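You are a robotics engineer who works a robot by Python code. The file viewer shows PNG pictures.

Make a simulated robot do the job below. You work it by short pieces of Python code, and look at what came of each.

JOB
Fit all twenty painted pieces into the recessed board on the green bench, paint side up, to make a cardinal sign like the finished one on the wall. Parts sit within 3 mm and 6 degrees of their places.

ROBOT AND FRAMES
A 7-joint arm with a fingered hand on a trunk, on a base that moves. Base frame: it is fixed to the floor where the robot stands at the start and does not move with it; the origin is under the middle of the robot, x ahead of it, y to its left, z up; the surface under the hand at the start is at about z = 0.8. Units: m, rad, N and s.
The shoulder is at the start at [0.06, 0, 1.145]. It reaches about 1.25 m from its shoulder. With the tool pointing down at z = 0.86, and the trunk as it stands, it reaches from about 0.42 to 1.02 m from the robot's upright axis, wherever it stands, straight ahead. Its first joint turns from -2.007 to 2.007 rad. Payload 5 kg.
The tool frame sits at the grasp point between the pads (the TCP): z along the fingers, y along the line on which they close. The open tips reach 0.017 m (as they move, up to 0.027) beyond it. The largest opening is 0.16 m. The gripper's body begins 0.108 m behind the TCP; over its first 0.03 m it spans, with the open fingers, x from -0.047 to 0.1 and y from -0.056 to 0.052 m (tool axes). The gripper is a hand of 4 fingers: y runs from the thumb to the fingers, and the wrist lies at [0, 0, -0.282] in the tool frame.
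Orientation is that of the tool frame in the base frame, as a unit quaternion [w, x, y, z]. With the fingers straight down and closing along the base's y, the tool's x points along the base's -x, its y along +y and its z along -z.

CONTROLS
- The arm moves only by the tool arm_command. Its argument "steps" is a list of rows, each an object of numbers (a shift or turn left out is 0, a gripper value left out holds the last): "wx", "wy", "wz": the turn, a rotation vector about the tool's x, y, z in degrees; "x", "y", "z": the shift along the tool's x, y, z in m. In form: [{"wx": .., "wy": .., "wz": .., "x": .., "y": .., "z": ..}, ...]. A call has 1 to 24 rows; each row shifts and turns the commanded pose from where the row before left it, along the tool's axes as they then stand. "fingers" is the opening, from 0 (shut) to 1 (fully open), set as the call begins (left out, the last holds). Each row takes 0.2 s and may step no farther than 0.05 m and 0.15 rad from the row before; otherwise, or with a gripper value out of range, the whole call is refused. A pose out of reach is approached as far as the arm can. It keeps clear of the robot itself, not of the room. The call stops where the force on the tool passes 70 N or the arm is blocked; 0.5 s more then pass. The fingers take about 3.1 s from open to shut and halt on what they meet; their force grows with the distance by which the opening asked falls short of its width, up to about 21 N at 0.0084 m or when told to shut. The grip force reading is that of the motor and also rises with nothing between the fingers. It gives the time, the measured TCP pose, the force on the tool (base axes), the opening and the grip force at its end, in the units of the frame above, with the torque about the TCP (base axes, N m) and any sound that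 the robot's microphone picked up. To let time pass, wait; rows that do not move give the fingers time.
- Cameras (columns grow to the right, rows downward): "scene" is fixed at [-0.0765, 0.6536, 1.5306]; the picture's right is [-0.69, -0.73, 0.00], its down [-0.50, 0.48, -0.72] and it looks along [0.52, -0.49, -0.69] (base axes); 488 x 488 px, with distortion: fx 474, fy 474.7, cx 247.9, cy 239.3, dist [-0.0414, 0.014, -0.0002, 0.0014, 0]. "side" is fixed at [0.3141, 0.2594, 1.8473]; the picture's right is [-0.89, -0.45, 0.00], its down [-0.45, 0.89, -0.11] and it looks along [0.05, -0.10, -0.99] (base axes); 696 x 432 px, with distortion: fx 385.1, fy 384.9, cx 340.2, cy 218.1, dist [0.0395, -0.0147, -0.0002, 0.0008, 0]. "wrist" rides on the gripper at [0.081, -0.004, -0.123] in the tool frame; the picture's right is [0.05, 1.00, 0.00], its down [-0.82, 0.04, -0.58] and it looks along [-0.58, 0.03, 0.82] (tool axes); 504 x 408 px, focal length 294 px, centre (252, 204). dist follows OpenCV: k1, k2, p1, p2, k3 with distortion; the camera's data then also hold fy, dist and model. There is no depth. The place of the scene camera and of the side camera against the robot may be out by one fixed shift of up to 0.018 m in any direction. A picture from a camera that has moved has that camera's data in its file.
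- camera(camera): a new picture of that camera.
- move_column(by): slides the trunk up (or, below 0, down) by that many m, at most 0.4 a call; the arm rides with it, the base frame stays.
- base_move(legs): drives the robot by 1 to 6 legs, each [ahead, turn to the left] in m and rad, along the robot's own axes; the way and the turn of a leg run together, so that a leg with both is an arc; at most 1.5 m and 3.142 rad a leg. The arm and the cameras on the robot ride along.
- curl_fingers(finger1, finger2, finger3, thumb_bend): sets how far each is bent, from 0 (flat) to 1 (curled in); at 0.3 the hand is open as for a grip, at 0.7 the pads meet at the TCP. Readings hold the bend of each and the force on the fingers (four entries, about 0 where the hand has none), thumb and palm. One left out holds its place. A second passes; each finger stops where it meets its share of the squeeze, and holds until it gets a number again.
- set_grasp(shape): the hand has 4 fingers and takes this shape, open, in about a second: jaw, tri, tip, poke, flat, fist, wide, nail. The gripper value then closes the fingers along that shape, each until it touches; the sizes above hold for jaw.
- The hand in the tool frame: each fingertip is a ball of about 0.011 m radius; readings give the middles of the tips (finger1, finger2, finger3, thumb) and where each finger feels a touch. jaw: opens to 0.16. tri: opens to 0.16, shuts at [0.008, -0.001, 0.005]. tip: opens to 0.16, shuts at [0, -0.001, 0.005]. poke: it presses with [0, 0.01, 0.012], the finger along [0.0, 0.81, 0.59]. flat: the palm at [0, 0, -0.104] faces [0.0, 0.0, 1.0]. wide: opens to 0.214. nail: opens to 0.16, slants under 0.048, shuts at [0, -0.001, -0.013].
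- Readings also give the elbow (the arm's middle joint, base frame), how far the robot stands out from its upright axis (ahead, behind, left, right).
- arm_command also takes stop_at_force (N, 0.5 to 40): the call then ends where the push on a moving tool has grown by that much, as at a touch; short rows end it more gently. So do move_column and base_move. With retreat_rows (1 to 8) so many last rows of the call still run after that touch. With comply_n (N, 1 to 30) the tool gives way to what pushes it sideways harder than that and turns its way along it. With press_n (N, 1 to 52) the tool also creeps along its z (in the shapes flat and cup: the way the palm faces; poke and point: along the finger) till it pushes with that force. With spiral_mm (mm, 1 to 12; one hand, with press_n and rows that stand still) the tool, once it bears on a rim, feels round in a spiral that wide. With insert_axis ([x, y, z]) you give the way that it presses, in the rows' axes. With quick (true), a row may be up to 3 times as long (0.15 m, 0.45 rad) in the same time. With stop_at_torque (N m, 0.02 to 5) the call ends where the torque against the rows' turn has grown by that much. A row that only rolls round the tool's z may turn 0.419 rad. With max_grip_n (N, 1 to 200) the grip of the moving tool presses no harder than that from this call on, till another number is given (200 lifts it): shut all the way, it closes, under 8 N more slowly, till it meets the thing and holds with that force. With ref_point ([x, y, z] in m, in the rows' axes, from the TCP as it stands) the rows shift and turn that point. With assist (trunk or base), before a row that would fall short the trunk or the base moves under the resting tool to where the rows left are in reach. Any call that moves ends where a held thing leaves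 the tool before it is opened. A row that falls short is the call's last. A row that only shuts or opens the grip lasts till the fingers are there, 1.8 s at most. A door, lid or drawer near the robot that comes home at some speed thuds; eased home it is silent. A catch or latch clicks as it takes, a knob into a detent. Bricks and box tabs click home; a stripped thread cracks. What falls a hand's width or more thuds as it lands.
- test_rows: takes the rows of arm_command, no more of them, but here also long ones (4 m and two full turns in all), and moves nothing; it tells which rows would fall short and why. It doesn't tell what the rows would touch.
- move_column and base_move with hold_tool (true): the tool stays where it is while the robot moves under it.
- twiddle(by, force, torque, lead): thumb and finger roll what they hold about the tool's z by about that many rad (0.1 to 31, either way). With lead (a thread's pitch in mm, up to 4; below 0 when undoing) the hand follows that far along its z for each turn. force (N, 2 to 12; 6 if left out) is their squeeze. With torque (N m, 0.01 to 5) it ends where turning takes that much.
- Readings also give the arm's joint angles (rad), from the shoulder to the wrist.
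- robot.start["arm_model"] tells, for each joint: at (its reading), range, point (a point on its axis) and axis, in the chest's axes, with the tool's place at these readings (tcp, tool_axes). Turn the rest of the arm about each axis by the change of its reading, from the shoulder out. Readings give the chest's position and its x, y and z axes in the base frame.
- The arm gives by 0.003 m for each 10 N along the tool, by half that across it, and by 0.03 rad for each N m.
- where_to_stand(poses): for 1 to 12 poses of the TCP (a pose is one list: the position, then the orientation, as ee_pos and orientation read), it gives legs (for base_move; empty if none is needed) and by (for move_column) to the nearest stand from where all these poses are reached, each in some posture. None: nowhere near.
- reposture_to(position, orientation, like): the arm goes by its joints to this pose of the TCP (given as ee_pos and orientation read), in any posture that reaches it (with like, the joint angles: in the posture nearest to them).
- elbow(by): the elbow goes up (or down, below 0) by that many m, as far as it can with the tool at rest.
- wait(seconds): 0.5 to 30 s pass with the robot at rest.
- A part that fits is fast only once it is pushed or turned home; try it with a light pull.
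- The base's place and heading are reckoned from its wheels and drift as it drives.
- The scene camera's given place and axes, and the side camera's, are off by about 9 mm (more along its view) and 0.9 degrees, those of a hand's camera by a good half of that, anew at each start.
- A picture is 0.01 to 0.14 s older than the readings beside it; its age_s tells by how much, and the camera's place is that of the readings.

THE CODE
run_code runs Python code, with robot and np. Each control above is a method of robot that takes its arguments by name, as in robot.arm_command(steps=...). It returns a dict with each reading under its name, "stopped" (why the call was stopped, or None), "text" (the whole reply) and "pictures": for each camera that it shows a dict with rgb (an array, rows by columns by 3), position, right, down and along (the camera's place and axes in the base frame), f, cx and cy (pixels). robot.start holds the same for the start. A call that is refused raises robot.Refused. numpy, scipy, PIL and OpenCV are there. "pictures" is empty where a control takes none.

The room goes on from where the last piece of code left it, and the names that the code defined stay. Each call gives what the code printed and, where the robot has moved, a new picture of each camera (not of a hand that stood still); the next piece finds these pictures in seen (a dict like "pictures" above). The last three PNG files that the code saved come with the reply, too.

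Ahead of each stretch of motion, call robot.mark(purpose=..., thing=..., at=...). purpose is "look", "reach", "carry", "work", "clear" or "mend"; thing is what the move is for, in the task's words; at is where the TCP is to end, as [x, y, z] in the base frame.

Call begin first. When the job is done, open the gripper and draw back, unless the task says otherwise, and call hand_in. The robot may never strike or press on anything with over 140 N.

Request:
begin()

```text
The code runs in /workdir/runs/start0.
t: 0.0
ee_pos: [0.6361, 0.0483, 1.0406]
orientation: [0.0, 0.001, 1.0, 0.001]
ft_force: [-1.6, -0.4, 0.2]
wrist_torque: [0.0, 0.01, -0.02]
grip_width: 0.1598
gripper_force: 0.1
shape: jaw
bend: [0.3, 0.3, 0.3, 0.3]
finger forces: [0.0, 0.0, 0.0, 0.0, 0.0, 0.0]
fingertips: [[0.0299, 0.0895, 0.0072], [-0.0001, 0.0903, 0.007], [-0.0308, 0.0895, 0.0066], [-0.0001, -0.0921, 0.0043]]
joint angles: [0.276, 0.37, 0.429, 1.967, -0.202, 0.846, -1.307]
elbow: [0.2733, -0.0425, 1.5972]
trunk travel left (down, up): [-0.5, 0.49]
robot x, y, heading: [0.0001, 0.001, -0.005]
stands out: [0.699, 0.31, 0.35, 0.35]
chest position: [0.0003, -0.0003, 1.1437]
chest axes: [[1.0, 0.0, -0.0001], [0.0, 1.0, -0.0001], [0.0001, 0.0001, 1.0]]
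at 0 s; pictures: scene, wrist, side
```

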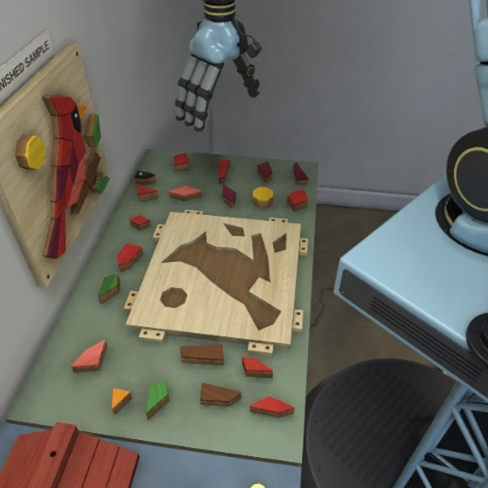

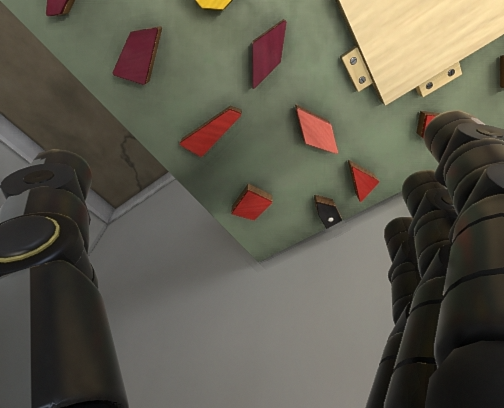

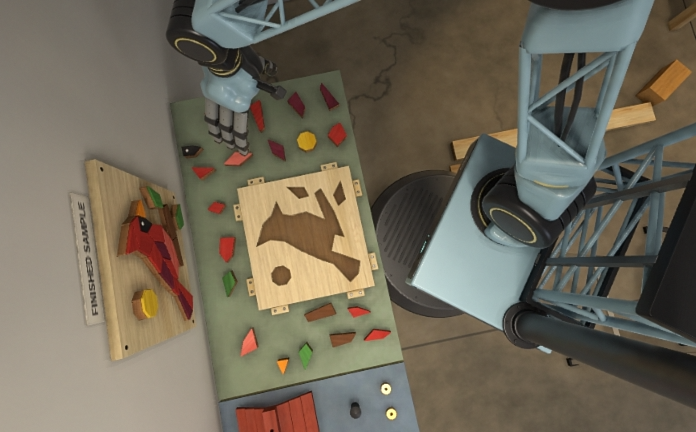

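```python
import numpy as np, cv2, os
from PIL import Image
print(robot.start.keys())
for k,v in robot.start.items():
    if k not in('pictures','text'): print(k, v)
for n,p in robot.start['pictures'].items():
    print(n,{k:(v if k!='rgb' else v.shape) for k,v in p.items()})
def up(img,box,s,name):
    x0,y0,x1,y1=box
    im=cv2.resize(img[y0:y1,x0:x1],None,fx=s,fy=s,interpolation=cv2.INTER_CUBIC)
    Image.fromarray(im).save(name)
P0=robot.start['pictures']
up(P0['scene']['rgb'],(0,130,330,470),4,'a.png')
up(P0['side']['rgb'],(160,60,420,400),4,'b.png')
up(P0['scene']['rgb'],(0,30,130,300),5,'c.png')
print(os.getcwd(), os.listdir('.'))
```

```text
dict_keys(['stopped', 'text', 't', 'ee_pos', 'orientation', 'ft_force', 'wrist_torque', 'grip_width', 'gripper_force', 'shape', 'bend', 'finger forces', 'fingertips', 'joint angles', 'elbow', 'trunk travel left (down, up)', 'robot x, y, heading', 'stands out', 'chest position', 'chest axes', 'pictures', 'arm_model'])
stopped None
t 0.0
ee_pos [0.6361, 0.0483, 1.0406]
orientation [0.0, 0.001, 1.0, 0.001]
ft_force [-1.6, -0.4, 0.2]
wrist_torque [0.0, 0.01, -0.02]
grip_width 0.1598
gripper_force 0.1
shape jaw
bend [0.3, 0.3, 0.3, 0.3]
finger forces [0.0, 0.0, 0.0, 0.0, 0.0, 0.0]
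fingertips [[0.0299, 0.0895, 0.0072], [-0.0001, 0.0903, 0.007], [-0.0308, 0.0895, 0.0066], [-0.0001, -0.0921, 0.0043]]
joint angles [0.276, 0.37, 0.429, 1.967, -0.202, 0.846, -1.307]
elbow [0.2733, -0.0425, 1.5972]
trunk travel left (down, up) [-0.5, 0.49]
robot x, y, heading [0.0001, 0.001, -0.005]
stands out [0.699, 0.31, 0.35, 0.35]
chest position [0.0003, -0.0003, 1.1437]
chest axes [[1.0, 0.0, -0.0001], [0.0, 1.0, -0.0001], [0.0001, 0.0001, 1.0]]
arm_model {'at': [0.27506, 0.37053, 0.43005, 1.96629, -0.20176, 0.84596, -1.30725], 'range': [[-1.95477, 1.95477], [-0.31416, 2.70526], [-2.56563, 2.56563], [0.03491, 2.56563], [-2.86234, 2.86234], [-2.00713, 2.00713], [-3.00197, 3.00197]], 'point': [[0.0599, -0.0001, -0.0999], [0.0599, -0.0001, 0.0001], [0.1121, -0.0148, 0.1397], [0.274, -0.0418, 0.4512], [0.4099, -0.014, 0.3851], [0.6364, 0.0473, 0.1774], [0.6364, 0.0474, 0.1074]], 'axis': [[0.0001, 0.0001, -1.0], [0.2716, 0.9624, 0.0001], [0.3485, -0.0984, 0.9321], [-0.127, 0.9803, 0.151], [0.7227, 0.1958, -0.6629], [-0.2607, 0.9654, 0.0009], [0.0, 0.001, -1.0]], 'slides': [False, False, False, False, False, False, False], 'tcp': [0.6364, 0.0476, -0.1043], 'tool_axes': [[-1.0, -0.0002, 0.0], [-0.0002, 1.0, 0.001], [0.0, 0.001, -1.0]]}
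scene {'position': array([-0.0765,  0.6536,  1.5306]), 'right': array([-0.6861, -0.7275,  0.    ]), 'down': array([-0.5038,  0.4751, -0.7214]), 'along': array([ 0.5249, -0.4949, -0.6925]), 'f': 474.0, 'cx': 247.9, 'cy': 239.3, 'fy': 474.7, 'dist': array([-0.0414,  0.014 , -0.0002,  0.0014,  0.    ]), 'model': 'radial', 'age_s': 0.044, 'rgb': (488, 488, 3)}
wrist {'position': array([0.5552, 0.0441, 1.163 ]), 'right': array([-0.0514,  0.9987, -0.001 ]), 'down': array([0.8159, 0.0426, 0.5767]), 'along': array([ 0.5759,  0.0289, -0.817 ]), 'f': 293.5, 'cx': 252.0, 'cy': 204.0, 'age_s': 0.035, 'rgb': (408, 504, 3)}
side {'position': array([0.3141, 0.2594, 1.8473]), 'right': array([-0.891, -0.454,  0.   ]), 'down': array([-0.4511,  0.8853, -0.1129]), 'along': array([ 0.0512, -0.1006, -0.9936]), 'f': 385.1, 'cx': 340.2, 'cy': 218.1, 'fy': 384.9, 'dist': array([ 0.0395, -0.0147, -0.0002,  0.0008,  0.    ]), 'model': 'radial', 'age_s': 0.053, 'rgb': (432, 696, 3)}
/workdir/runs/start0 ['now.json', '.link', '.new', 'a.png', '.mark', 'c.png', '.shown', 'printed.txt', 'pics', 'b.png']
at 0 s; pictures: a.png, b.png, c.png
```

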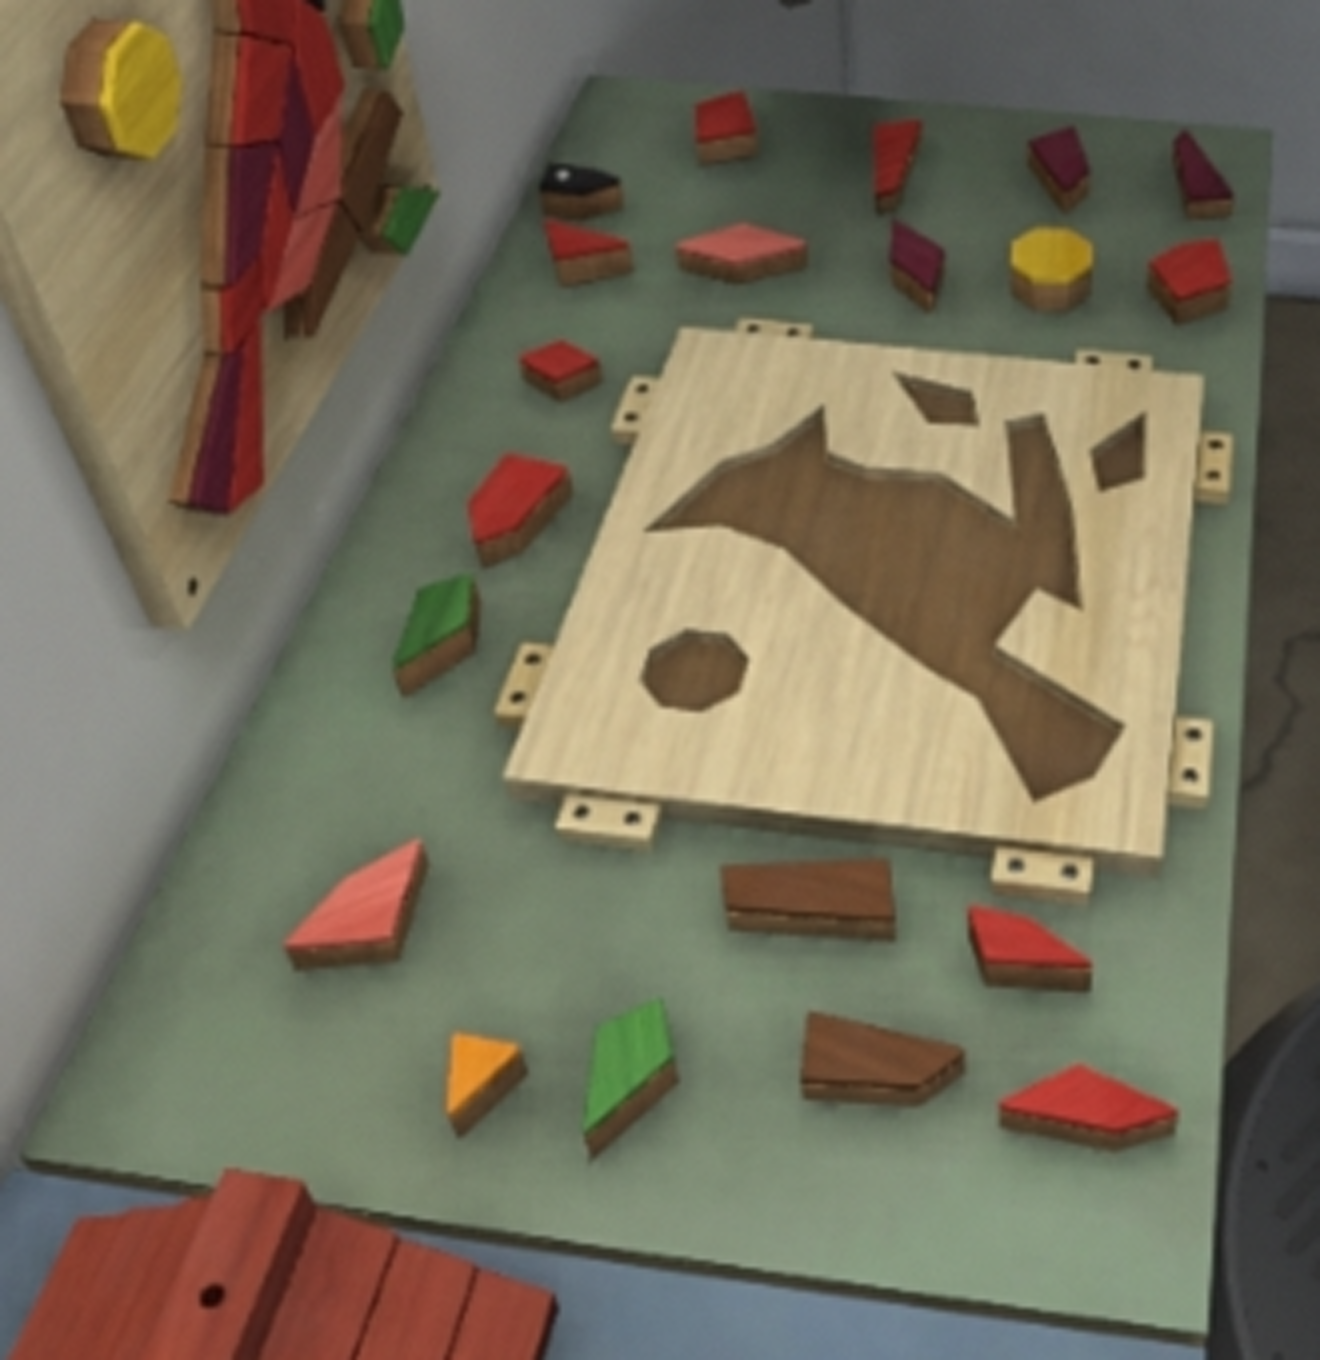

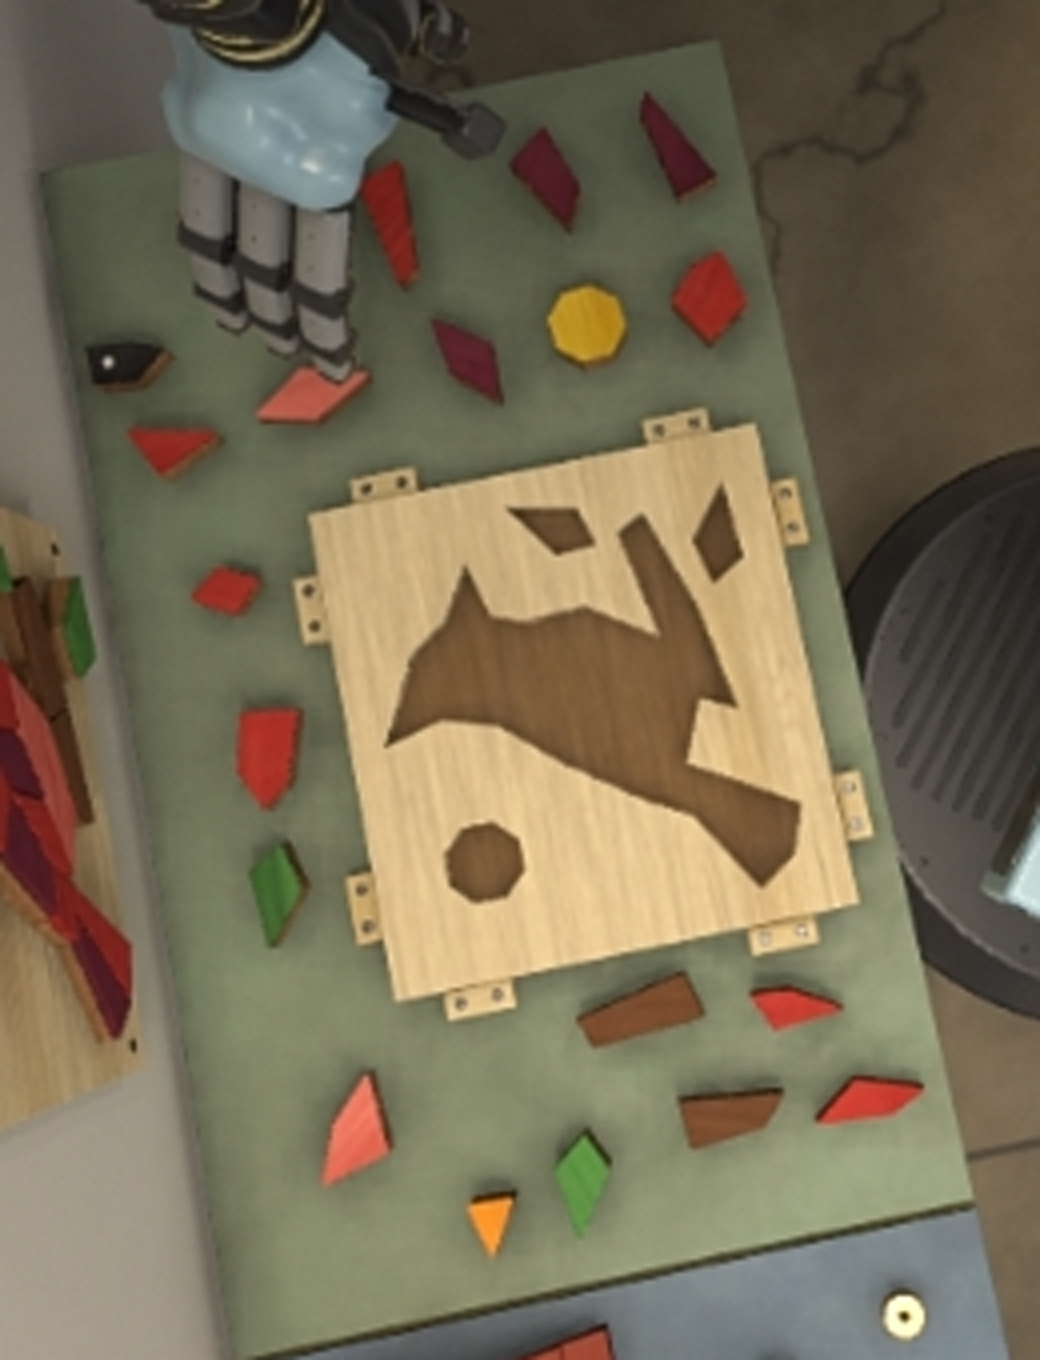

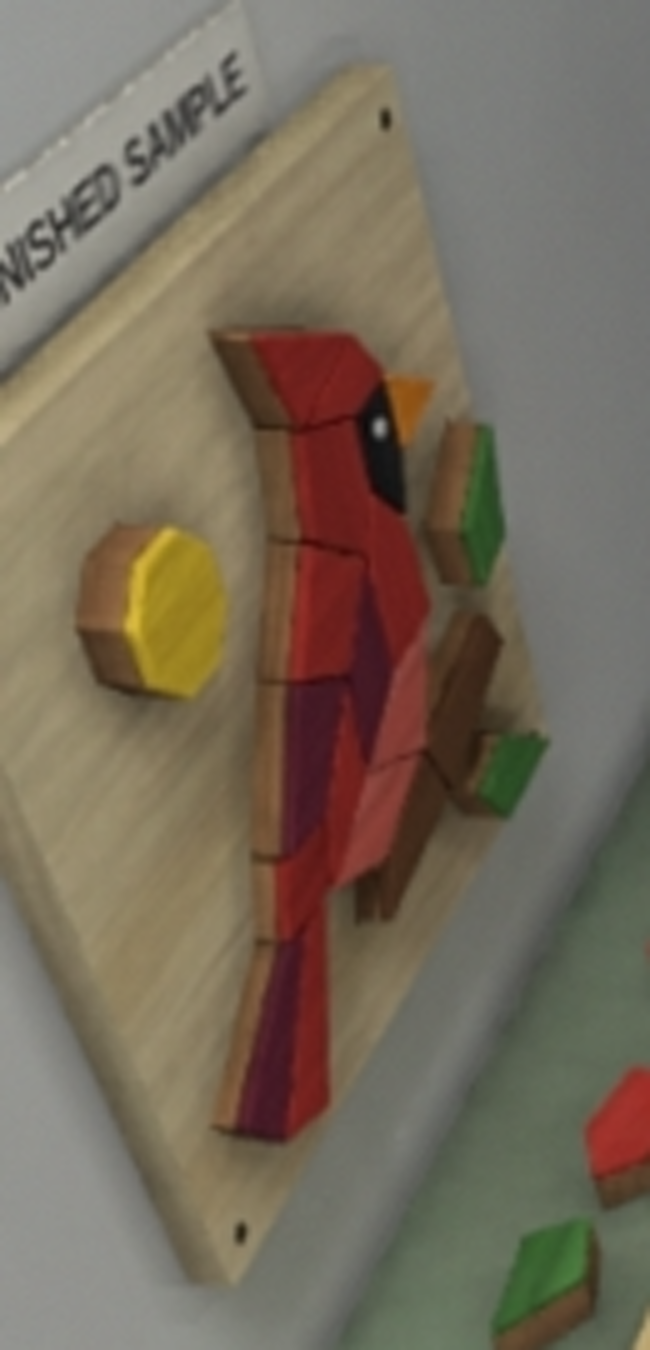

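```python
import time
def grab(cam,n=1):
    ims=[]
    for i in range(n):
        r=robot.camera(camera=cam); p=r['pictures'][cam]; ims.append(p['rgb'].astype(np.float32))
    p=dict(p); p['f32']=np.mean(ims,0); p['rgb']=np.clip(p['f32']+.5,0,255).astype(np.uint8)
    p['noise']=float(np.std(ims[0]-ims[-1])) if n>1 else None
    return p
t0=time.time()
SC0=grab('scene',8); SD0=grab('side',8); W0=grab('wrist',4)
print(time.time()-t0, SC0['noise'],SD0['noise'],W0['noise'])
up(SD0['rgb'],(80,150,210,370),6,'a.png')
up(SC0['rgb'],(0,70,120,270),6,'b.png')
up(W0['rgb'],(0,0,504,300),3,'c.png')
```

```text
10.186605215072632 1.0826711654663086 1.0815833806991577 1.1096224784851074
at 0 s; pictures: a.png, b.png, c.png
```

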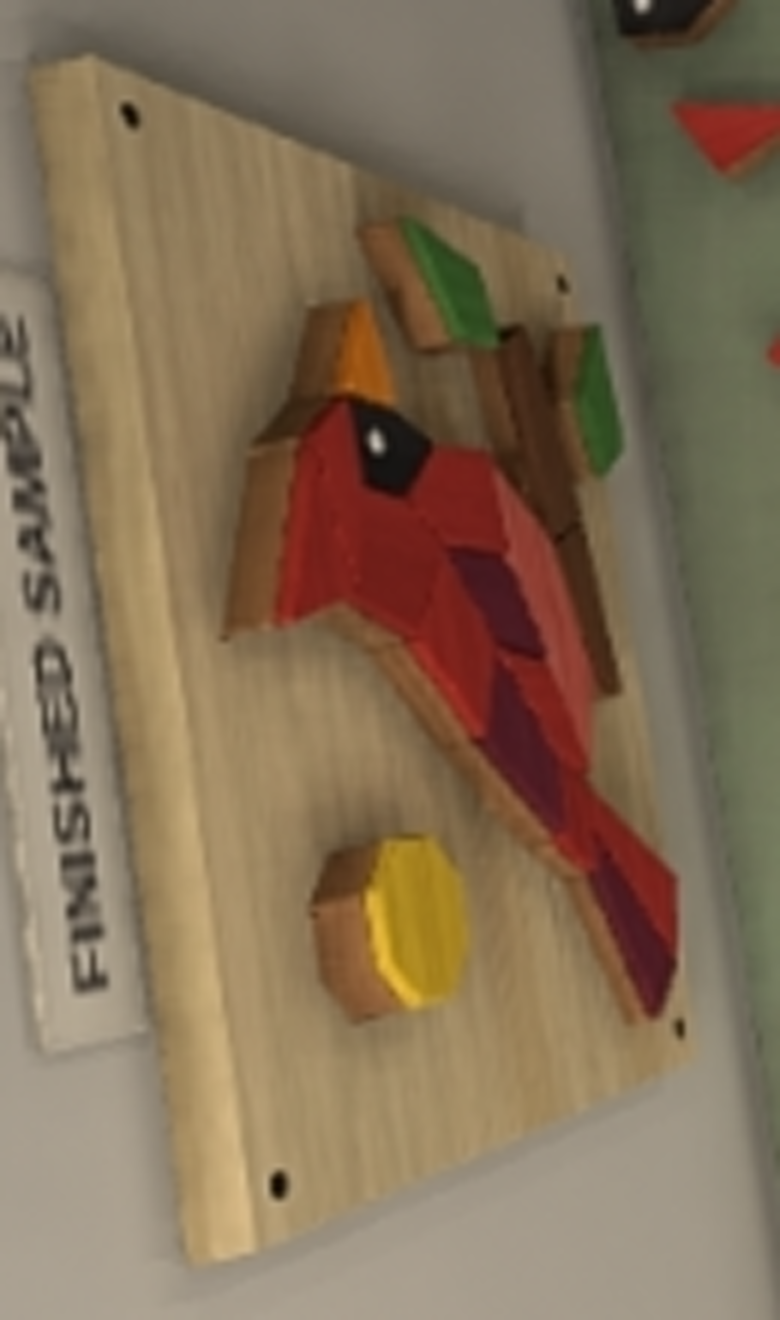

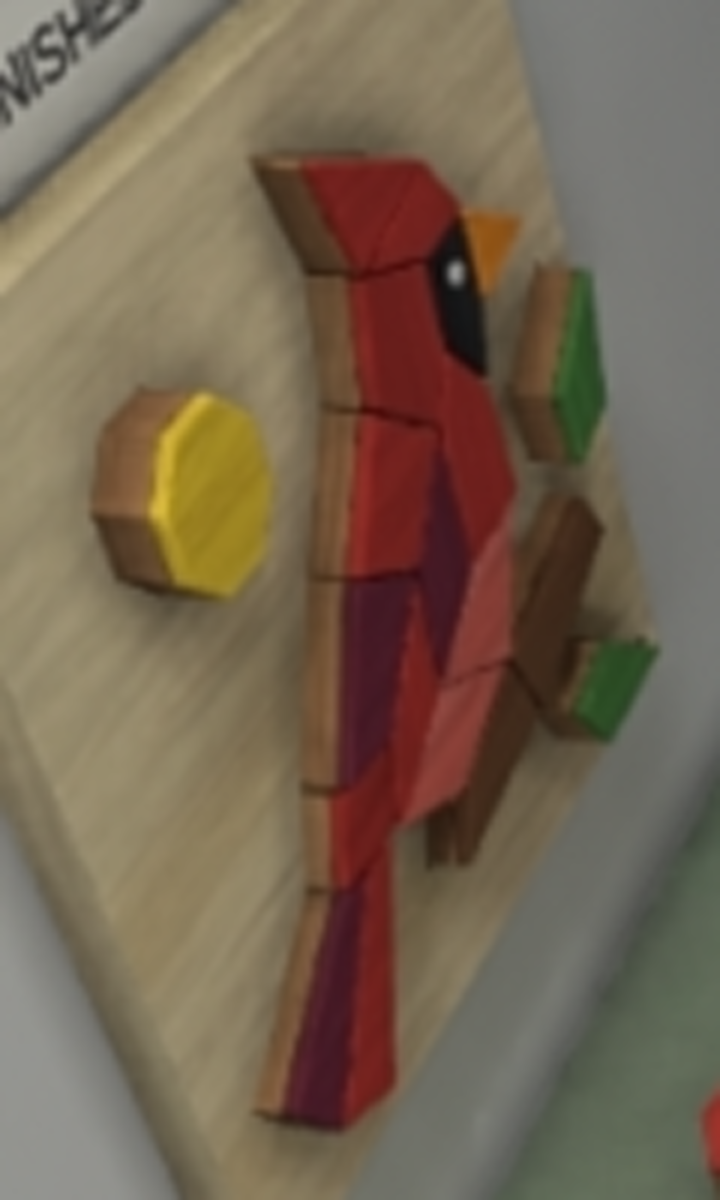

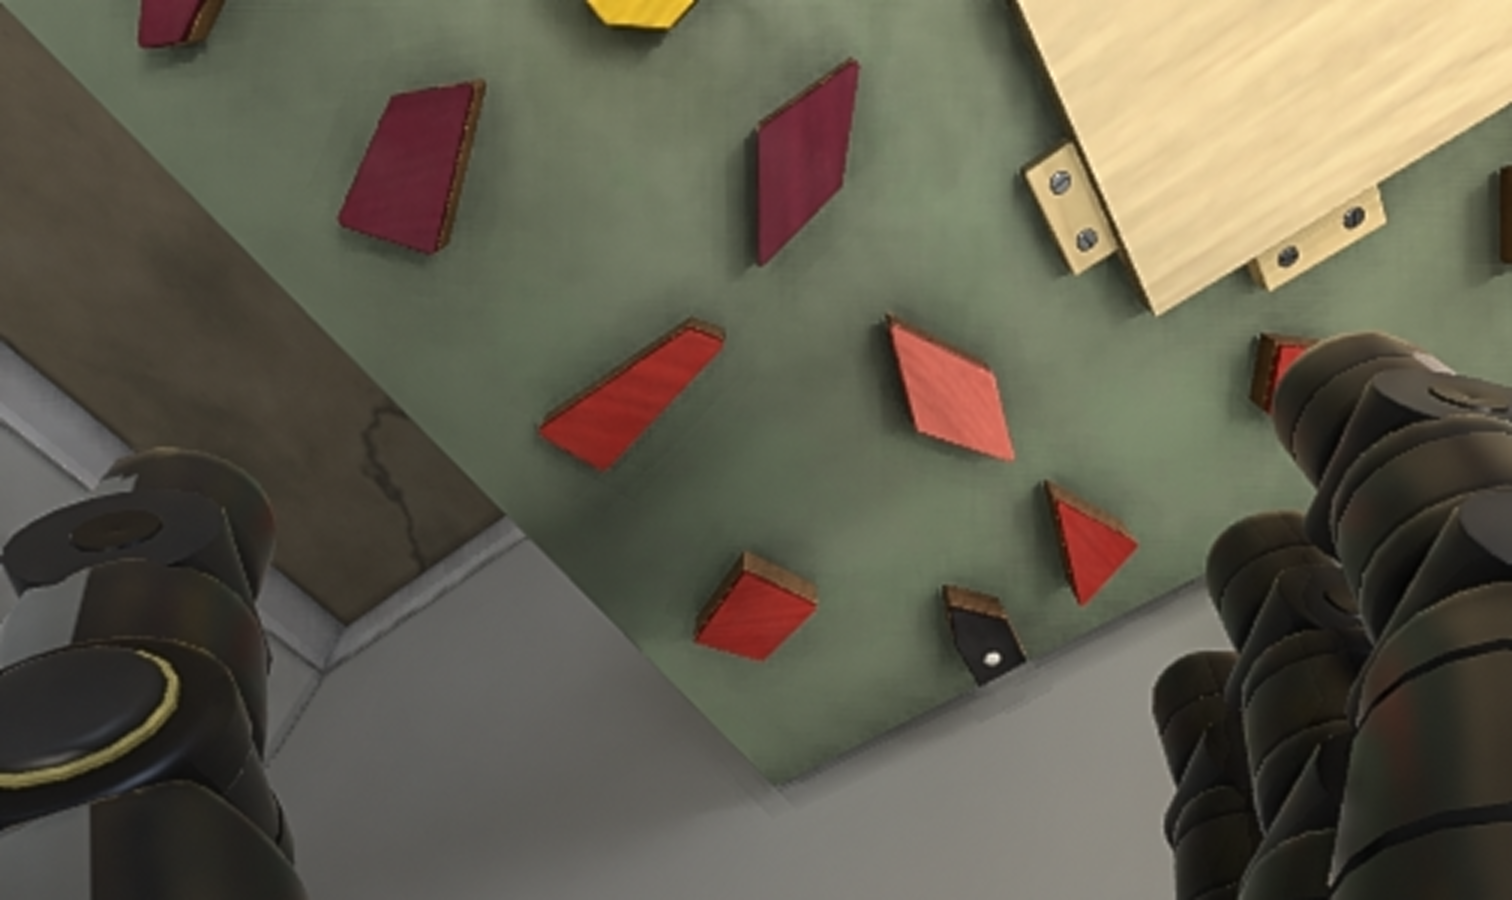

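```python
from scipy.spatial.transform import Rotation as Rot
from scipy.optimize import least_squares
np.set_printoptions(precision=4,suppress=True,linewidth=160)
class Cam:
    def __init__(s,p,R=None,pos=None):
        s.img=p.get('f32',p['rgb'].astype(np.float32)) if isinstance(p,dict) else None
        R0=np.array([p['right'],p['down'],p['along']],float).T
        u,_,vt=np.linalg.svd(R0); s.R=u@vt if R is None else R
        s.pos=np.array(p['position'],float) if pos is None else np.array(pos,float)
        s.fx=p['f']; s.fy=p.get('fy',p['f']); s.cx=p['cx']; s.cy=p['cy']; s.dist=np.array(p.get('dist',np.zeros(5)),float)
    def copy(s):
        import copy; return copy.copy(s)
    def proj(s,X):
        X=np.asarray(X,float); c=(X-s.pos)@s.R
        x=c[...,0]/c[...,2]; y=c[...,1]/c[...,2]
        k1,k2,p1,p2,k3=s.dist; r2=x*x+y*y; d=1+k1*r2+k2*r2*r2+k3*r2**3
        xd=x*d+2*p1*x*y+p2*(r2+2*x*x); yd=y*d+p1*(r2+2*y*y)+2*p2*x*y
        return np.stack([s.fx*xd+s.cx,s.fy*yd+s.cy],-1)
    def ray(s,uv):
        uv=np.asarray(uv,float); xd=(uv[...,0]-s.cx)/s.fx; yd=(uv[...,1]-s.cy)/s.fy
        x=xd.copy(); y=yd.copy(); k1,k2,p1,p2,k3=s.dist
        for i in range(12):
            r2=x*x+y*y; d=1+k1*r2+k2*r2*r2+k3*r2**3
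            x=(xd-2*p1*x*y-p2*(r2+2*x*x))/d; y=(yd-p1*(r2+2*y*y)-2*p2*x*y)/d
        return np.stack([x,y,np.ones_like(x)],-1)@s.R.T
    def back(s,uv,z):
        d=s.ray(uv); t=(z-s.pos[2])/d[...,2]
        return s.pos+d*t[...,None]
def sample(img,uv,interp=cv2.INTER_CUBIC):
    uv=np.asarray(uv,np.float32)
    return cv2.remap(img,uv[...,0],uv[...,1],interp,borderMode=cv2.BORDER_CONSTANT)
def rect(cam,o,ex,ey,w,h,res,interp=cv2.INTER_CUBIC):
    j,i=np.meshgrid(np.arange(w),np.arange(h))
    X=np.array(o)+j[...,None]*res*np.array(ex)+i[...,None]*res*np.array(ey)
    im=sample(cam.img,cam.proj(X),interp)
    im[((X-cam.pos)@cam.R[:,2])<0.01]=0
    return im
def save(im,name): Image.fromarray(np.clip(im,0,255).astype(np.uint8)).save(name)
def tri(cams,uvs):
    A=np.zeros((3,3));b=np.zeros(3)
    for c,uv in zip(cams,uvs):
        d=c.ray(np.array(uv,float)); d/=np.linalg.norm(d); M=np.eye(3)-np.outer(d,d); A+=M; b+=M@c.pos
    X=np.linalg.solve(A,b); return X,[c.proj(X)-uv for c,uv in zip(cams,uvs)]
cS=Cam(SC0); cD=Cam(SD0); cW=Cam(W0)
def s4(x,y): return np.array([(x+.5)/4-.5,(y+.5)/4-.5+130])
def d4(x,y): return np.array([(x+.5)/4-.5+160,(y+.5)/4-.5+60])
for a,b in [((682,328),(309,516)),((1203,376),(754,424)),((1163,857),(859,902)),((503,778),(396,1001)),((587,75),(42,175)),((1272,130),(718,40))]:
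    print(tri([cS,cD],[s4(*a),d4(*b)]))
print(tri([cS,cD,cW],[s4(682,328),d4(309,516),np.array([1157/3-.33,314/3-.33])]))
for n,c in (('a',cD),('b',cS)):
    im=rect(c,(1.1,0.9,0.82),(0,-1,0),(-1,0,0),1200,1200,0.001)
    for k in range(0,1200,100):
        cv2.line(im,(k,0),(k,1199),(255,255,255),1); cv2.line(im,(0,k),(1199,k),(255,255,255),1)
        cv2.putText(im,'%.1f'%(0.9-k/1000),(k+2,14),0,.5,(255,255,0),1); cv2.putText(im,'%.1f'%(1.1-k/1000),(2,k+28),0,.5,(0,255,255),1)
    save(im,n+'.png')
```

```text
(array([0.6535, 0.2114, 0.8181]), [array([0.4322, 0.0364]), array([-0.3538,  0.1303])])
(array([0.4167, 0.02  , 0.8178]), [array([ 2.0388, -0.0416]), array([-1.6038,  0.4803])])
(array([0.2105, 0.2755, 0.829 ]), [array([2.4477, 0.0223]), array([-1.5656,  0.4578])])
(array([0.4463, 0.465 , 0.8288]), [array([0.2258, 0.0132]), array([-0.1455,  0.0717])])
(array([0.945 , 0.0814, 0.7944]), [array([0.4974, 0.0646]), array([-0.4927,  0.1503])])
(array([ 0.5701, -0.2241,  0.7916]), [array([ 2.0863, -0.1149]), array([-1.8779,  0.5983])])
(array([0.6539, 0.2091, 0.8136]), [array([1.3117, 0.9811]), array([ 0.3418, -0.3532]), array([2.0423, 3.3653])])
at 0 s; pictures: a.png, b.png
```

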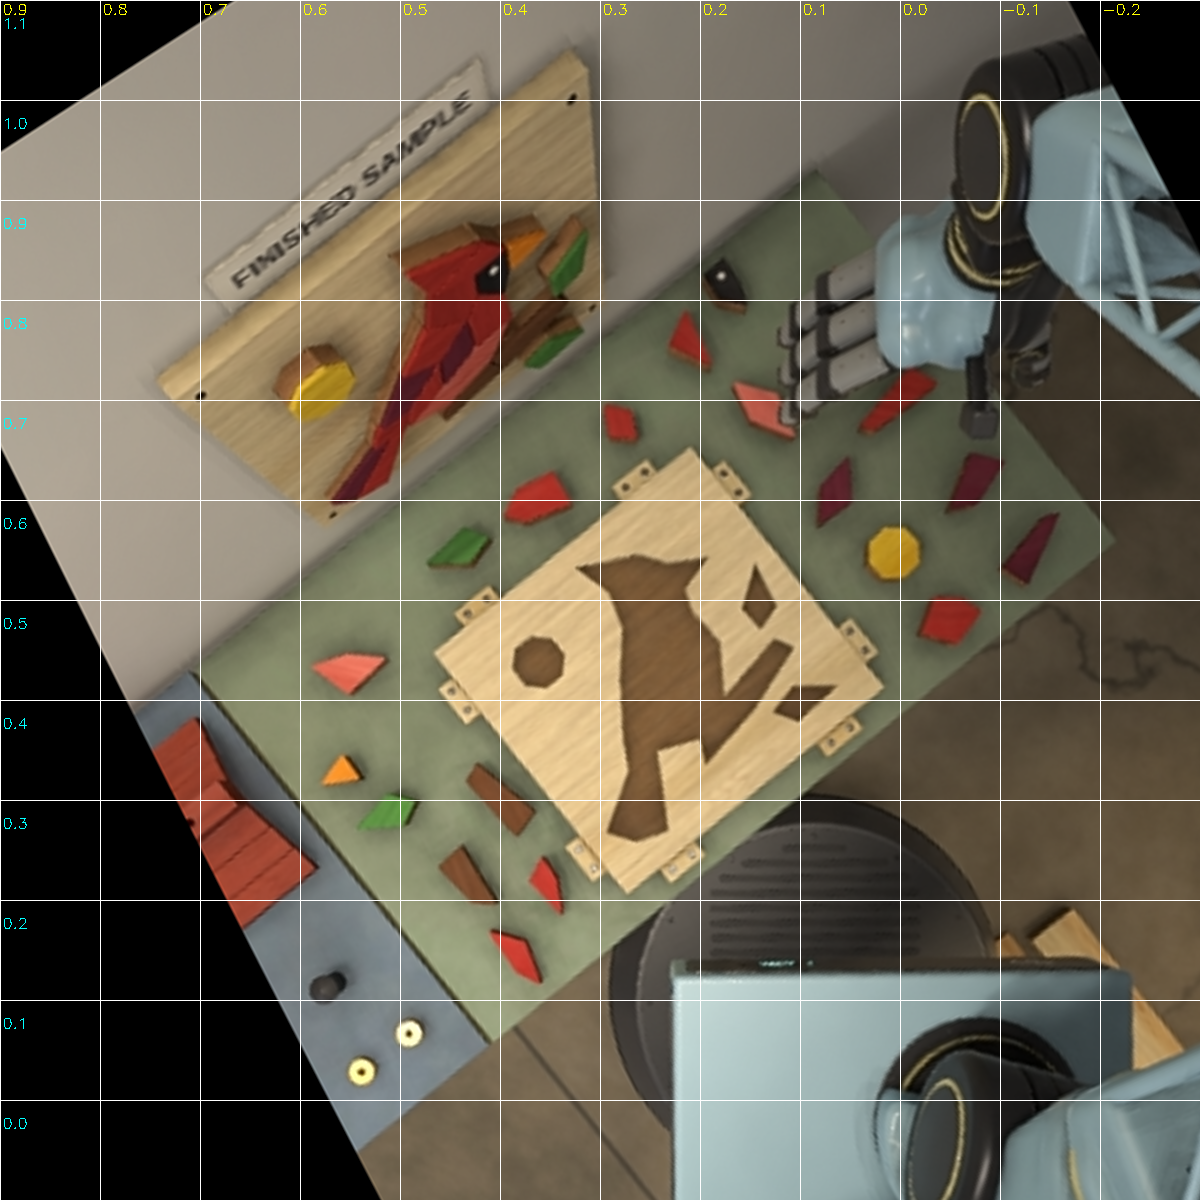

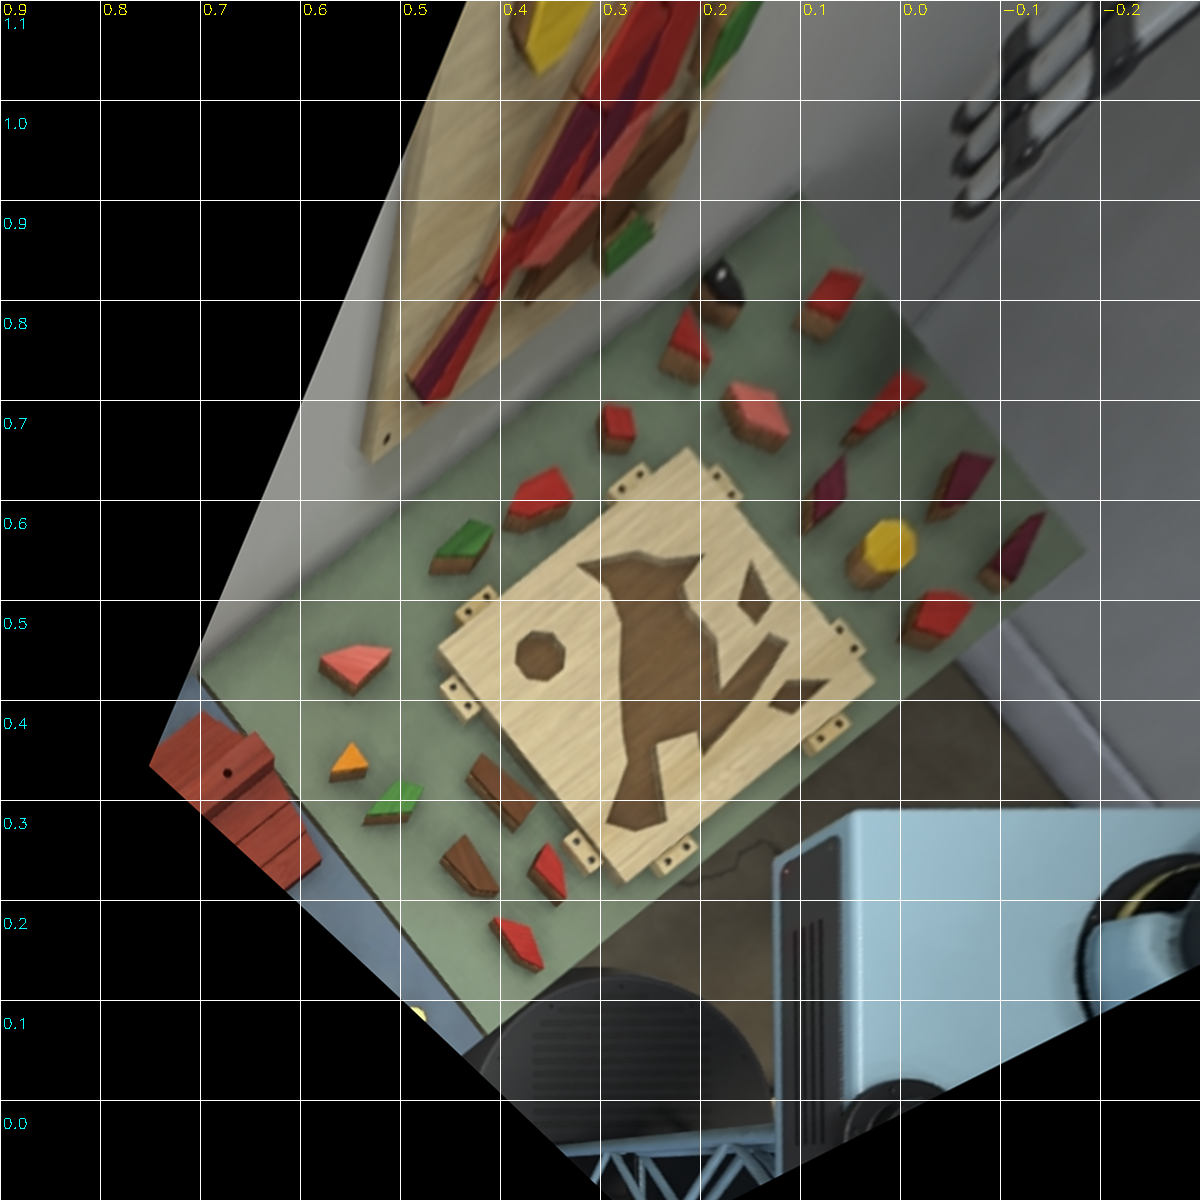

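```python
def dz(x,y): return np.array([(x+.5)/6-.5+80,(y+.5)/6-.5+150])
def sz(x,y): return np.array([(x+.5)/6-.5,(y+.5)/6-.5+70])
def s5(x,y): return np.array([(x+.5)/5-.5,(y+.5)/5-.5+30])
th=np.radians(-51.0); U=np.array([np.cos(th),np.sin(th),0]); V=np.array([-U[1],U[0],0]); Z=np.array([0,0,1.])
for a,b in [(s5(385,120),dz(130,115)),(s5(240,1232),dz(679,1028)),(sz(456,272),dz(375,441)),(sz(522,216),dz(360,298)),(sz(342,1130),dz(680,965)),(sz(303,163),dz(278,622)),(sz(660,648),dz(596,326)),(sz(95,515),dz(313,912)),(sz(155,515),dz(368,905))]:
    X,e=tri([cS,cD],[a,b]); print(X, X@U, X@V, e)
for X in [(0.6535,0.2114,0),(0.4167,0.02,0),(0.2105,0.2755,0),(0.4463,0.465,0),(0.945,0.0814,0),(0.5701,-0.2241,0)]: print(np.dot(X,U),np.dot(X,V))
```

```text
[0.7543 0.3015 1.1856] 0.24038749597873574 0.7760031365073232 [array([-1.6223, -0.4611]), array([ 1.7663, -0.6011])]
[0.5574 0.5351 0.9223] -0.06506482120356762 0.7698733625879118 [array([-1.1793, -0.1333]), array([ 0.8041, -0.4495])]
[0.6804 0.3621 1.1148] 0.14679858733803264 0.7566788768420276 [array([-1.5453, -0.3535]), array([ 1.4309, -0.5929])]
[0.7115 0.3252 1.1073] 0.1950482620565256 0.7575926025357727 [array([-1.6335, -0.3732]), array([ 1.5739, -0.6013])]
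[0.563  0.5083 0.944 ] -0.04072266674230001 0.7574322173109244 [array([-1.0474, -0.129 ]), array([ 0.7347, -0.3974])]
[0.6454 0.4092 1.1796] 0.08811241227374433 0.759100529857477 [array([-2.2519, -0.6037]), array([ 2.0786, -0.9466])]
[0.7196 0.31   0.9305] 0.21190588390372386 0.7543095536200037 [array([-0.8273, -0.1264]), array([ 0.7181, -0.2801])]
[0.6215 0.4955 1.1202] 0.006041840977462814 0.7948534582479018 [array([-1.1794, -0.2676]), array([ 0.9567, -0.5178])]
[0.6066 0.4853 1.1227] 0.004623467063291915 0.7767918830900012 [array([-1.3619, -0.3033]), array([ 1.0977, -0.5901])]
0.24697221929906513 0.6409032164800661
0.24669488772132786 0.33642312996011653
-0.0816317700654047 0.3369669926209226
-0.08050718155194904 0.6394742244364205
0.531448088279499 0.7856296134082943
0.5329339649000195 0.3020202129923506
at 0 s; pictures: none, as the robot has not moved
```

```python
for n,c in (('a',cD),('b',cS)):
    im=rect(c,-0.1*U+0.757*V+1.22*Z,U,-Z,1150,1100,0.0003)
    save(im*1.5,n+'.png')
im=rect(cD,-0.33*U+0.8*V+0.82*Z,U,-V,1760,1040,0.0005)
save(im*1.1,'c.png')
```

```text
at 0 s; pictures: a.png, b.png, c.png
```

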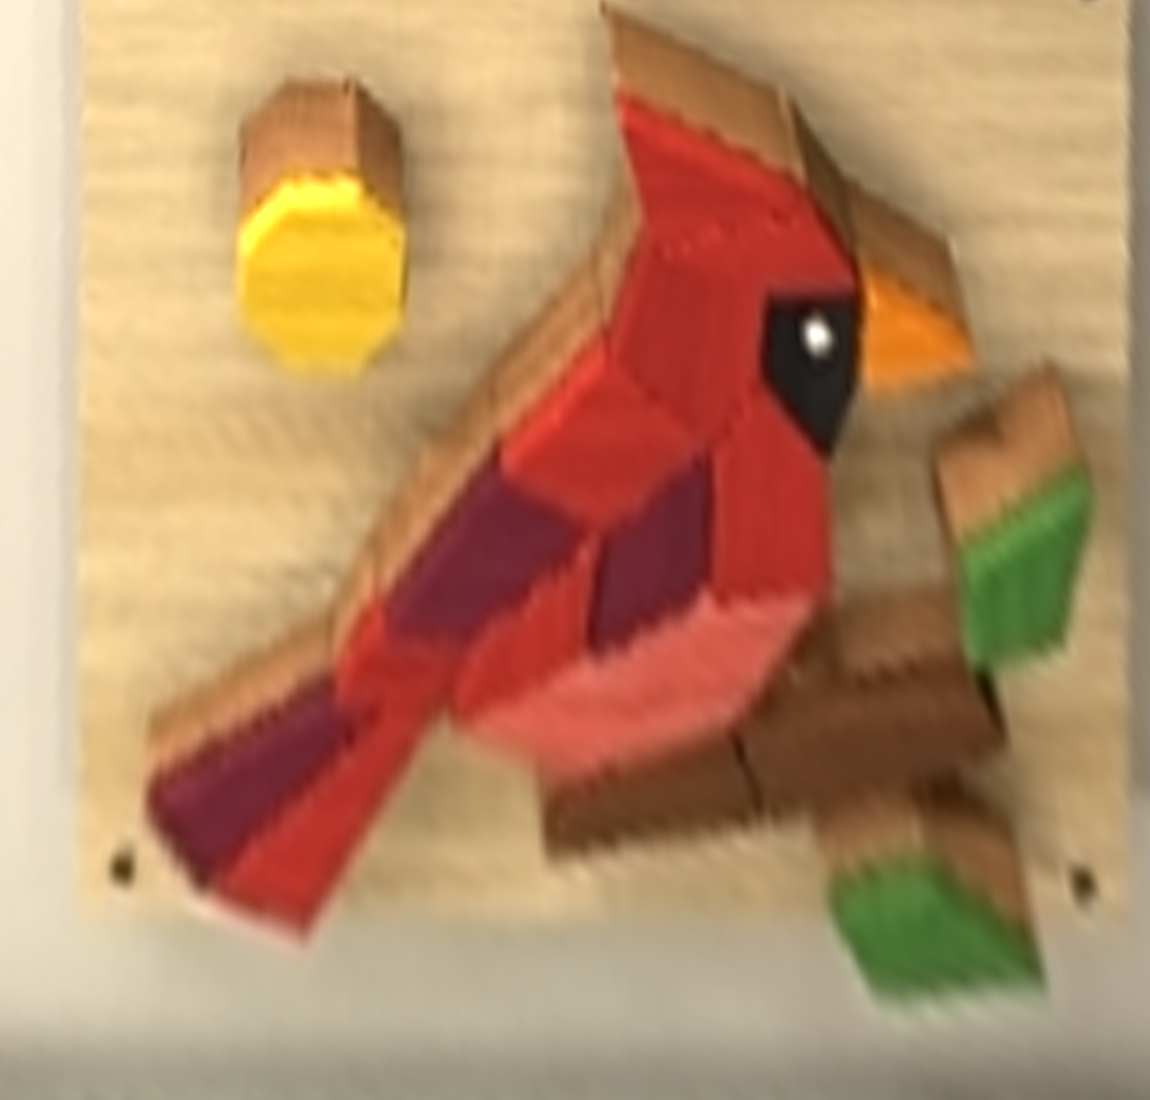

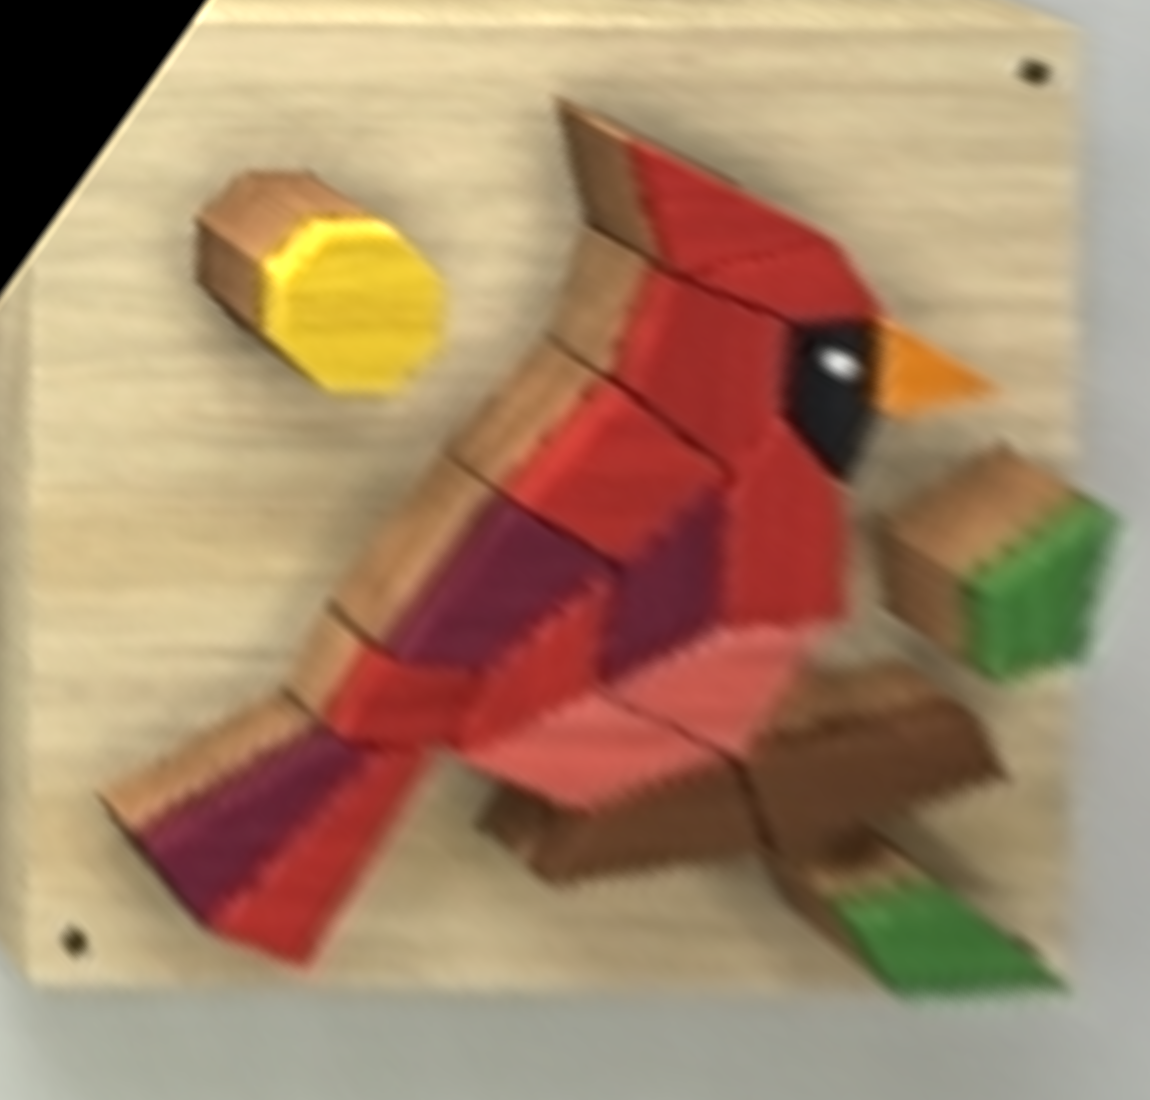

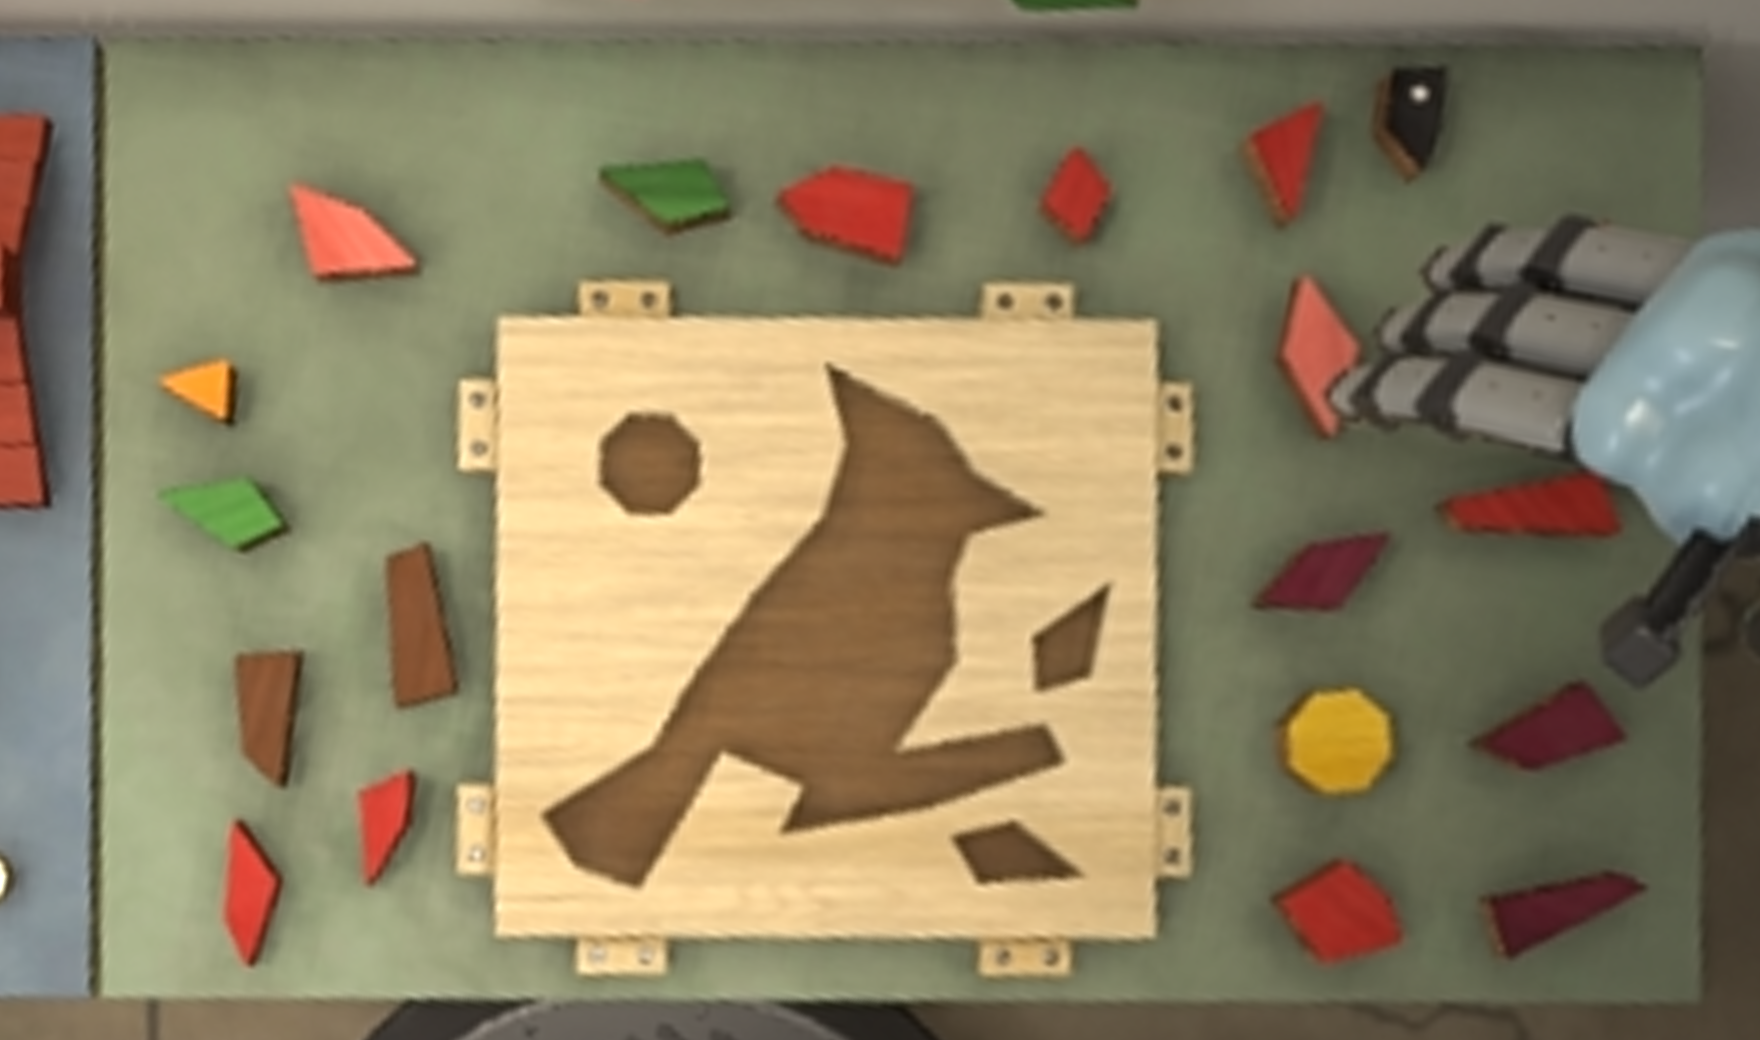

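```python
def cpx(pts,z=0.82): 
    p=np.array(pts,float); return (-0.33+p[:,0:1]*0.0005)*U+(0.8-p[:,1:2]*0.0005)*V+z*Z
raw={
'belly2':[(290,183),(362,209),(420,266),(315,275)],
'beak':[(160,382),(229,360),(227,422)],
'leafL':[(160,494),(246,478),(284,526),(240,550)],
'branchR':[(387,555),(427,544),(458,692),(397,708)],
'branchL':[(236,657),(300,652),(284,786),(245,760)],
'rump':[(359,794),(411,770),(410,815),(370,886)],
'wingR':[(237,819),(281,881),(250,967),(225,917)],
'leafT':[(600,168),(702,158),(727,207),(665,222)],
'breast':[(778,198),(833,166),(914,184),(902,262),(808,233)],
'forehead':[(1079,146),(1112,190),(1083,238),(1043,200)],
'crest':[(1252,142),(1325,101),(1293,218)],
'mask':[(1392,68),(1445,67),(1443,125),(1422,170),(1388,130)],
'belly1':[(1307,275),(1362,352),(1332,437),(1283,355)],
'wingD':[(1258,605),(1308,545),(1391,533),(1342,608)],
'tailR':[(1447,505),(1600,473),(1622,528),(1460,528)],
'wingM':[(1476,742),(1585,681),(1627,736),(1533,769)],
'cheek':[(1277,900),(1344,858),(1385,885),(1405,938),(1328,965)],
'tailM':[(1488,901),(1612,872),(1647,886),(1509,955)]}
up(SD0['rgb'],(255,75,355,170),12,'a.png')
up(SC0['rgb'],(225,150,320,215),13,'b.png')
up(W0['rgb'],(170,80,400,240),6,'c.png')
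q0=[0,0,1,0]
for name,pp in [('tail',[[0.28,0.27,0.825]]),('wingR',[[0.15,0.385,0.81]]),('all',[[0.28,0.27,0.825],[0.15,0.385,0.81],[0.82,0.18,0.81],[0.33,0.56,0.81],[0.55,-0.13,0.81],[0.28,0.27,0.9]])]:
    r=robot.where_to_stand(poses=[p+q0 for p in pp]); print(name,r['text'])
```

```text
tail legs: []
by: 0.1
wingR legs: []
by: 0.0
all legs: [[0.0, -0.262]]
by: 0.0
at 0 s; pictures: scene, wrist, side, a.png, b.png, c.png
```

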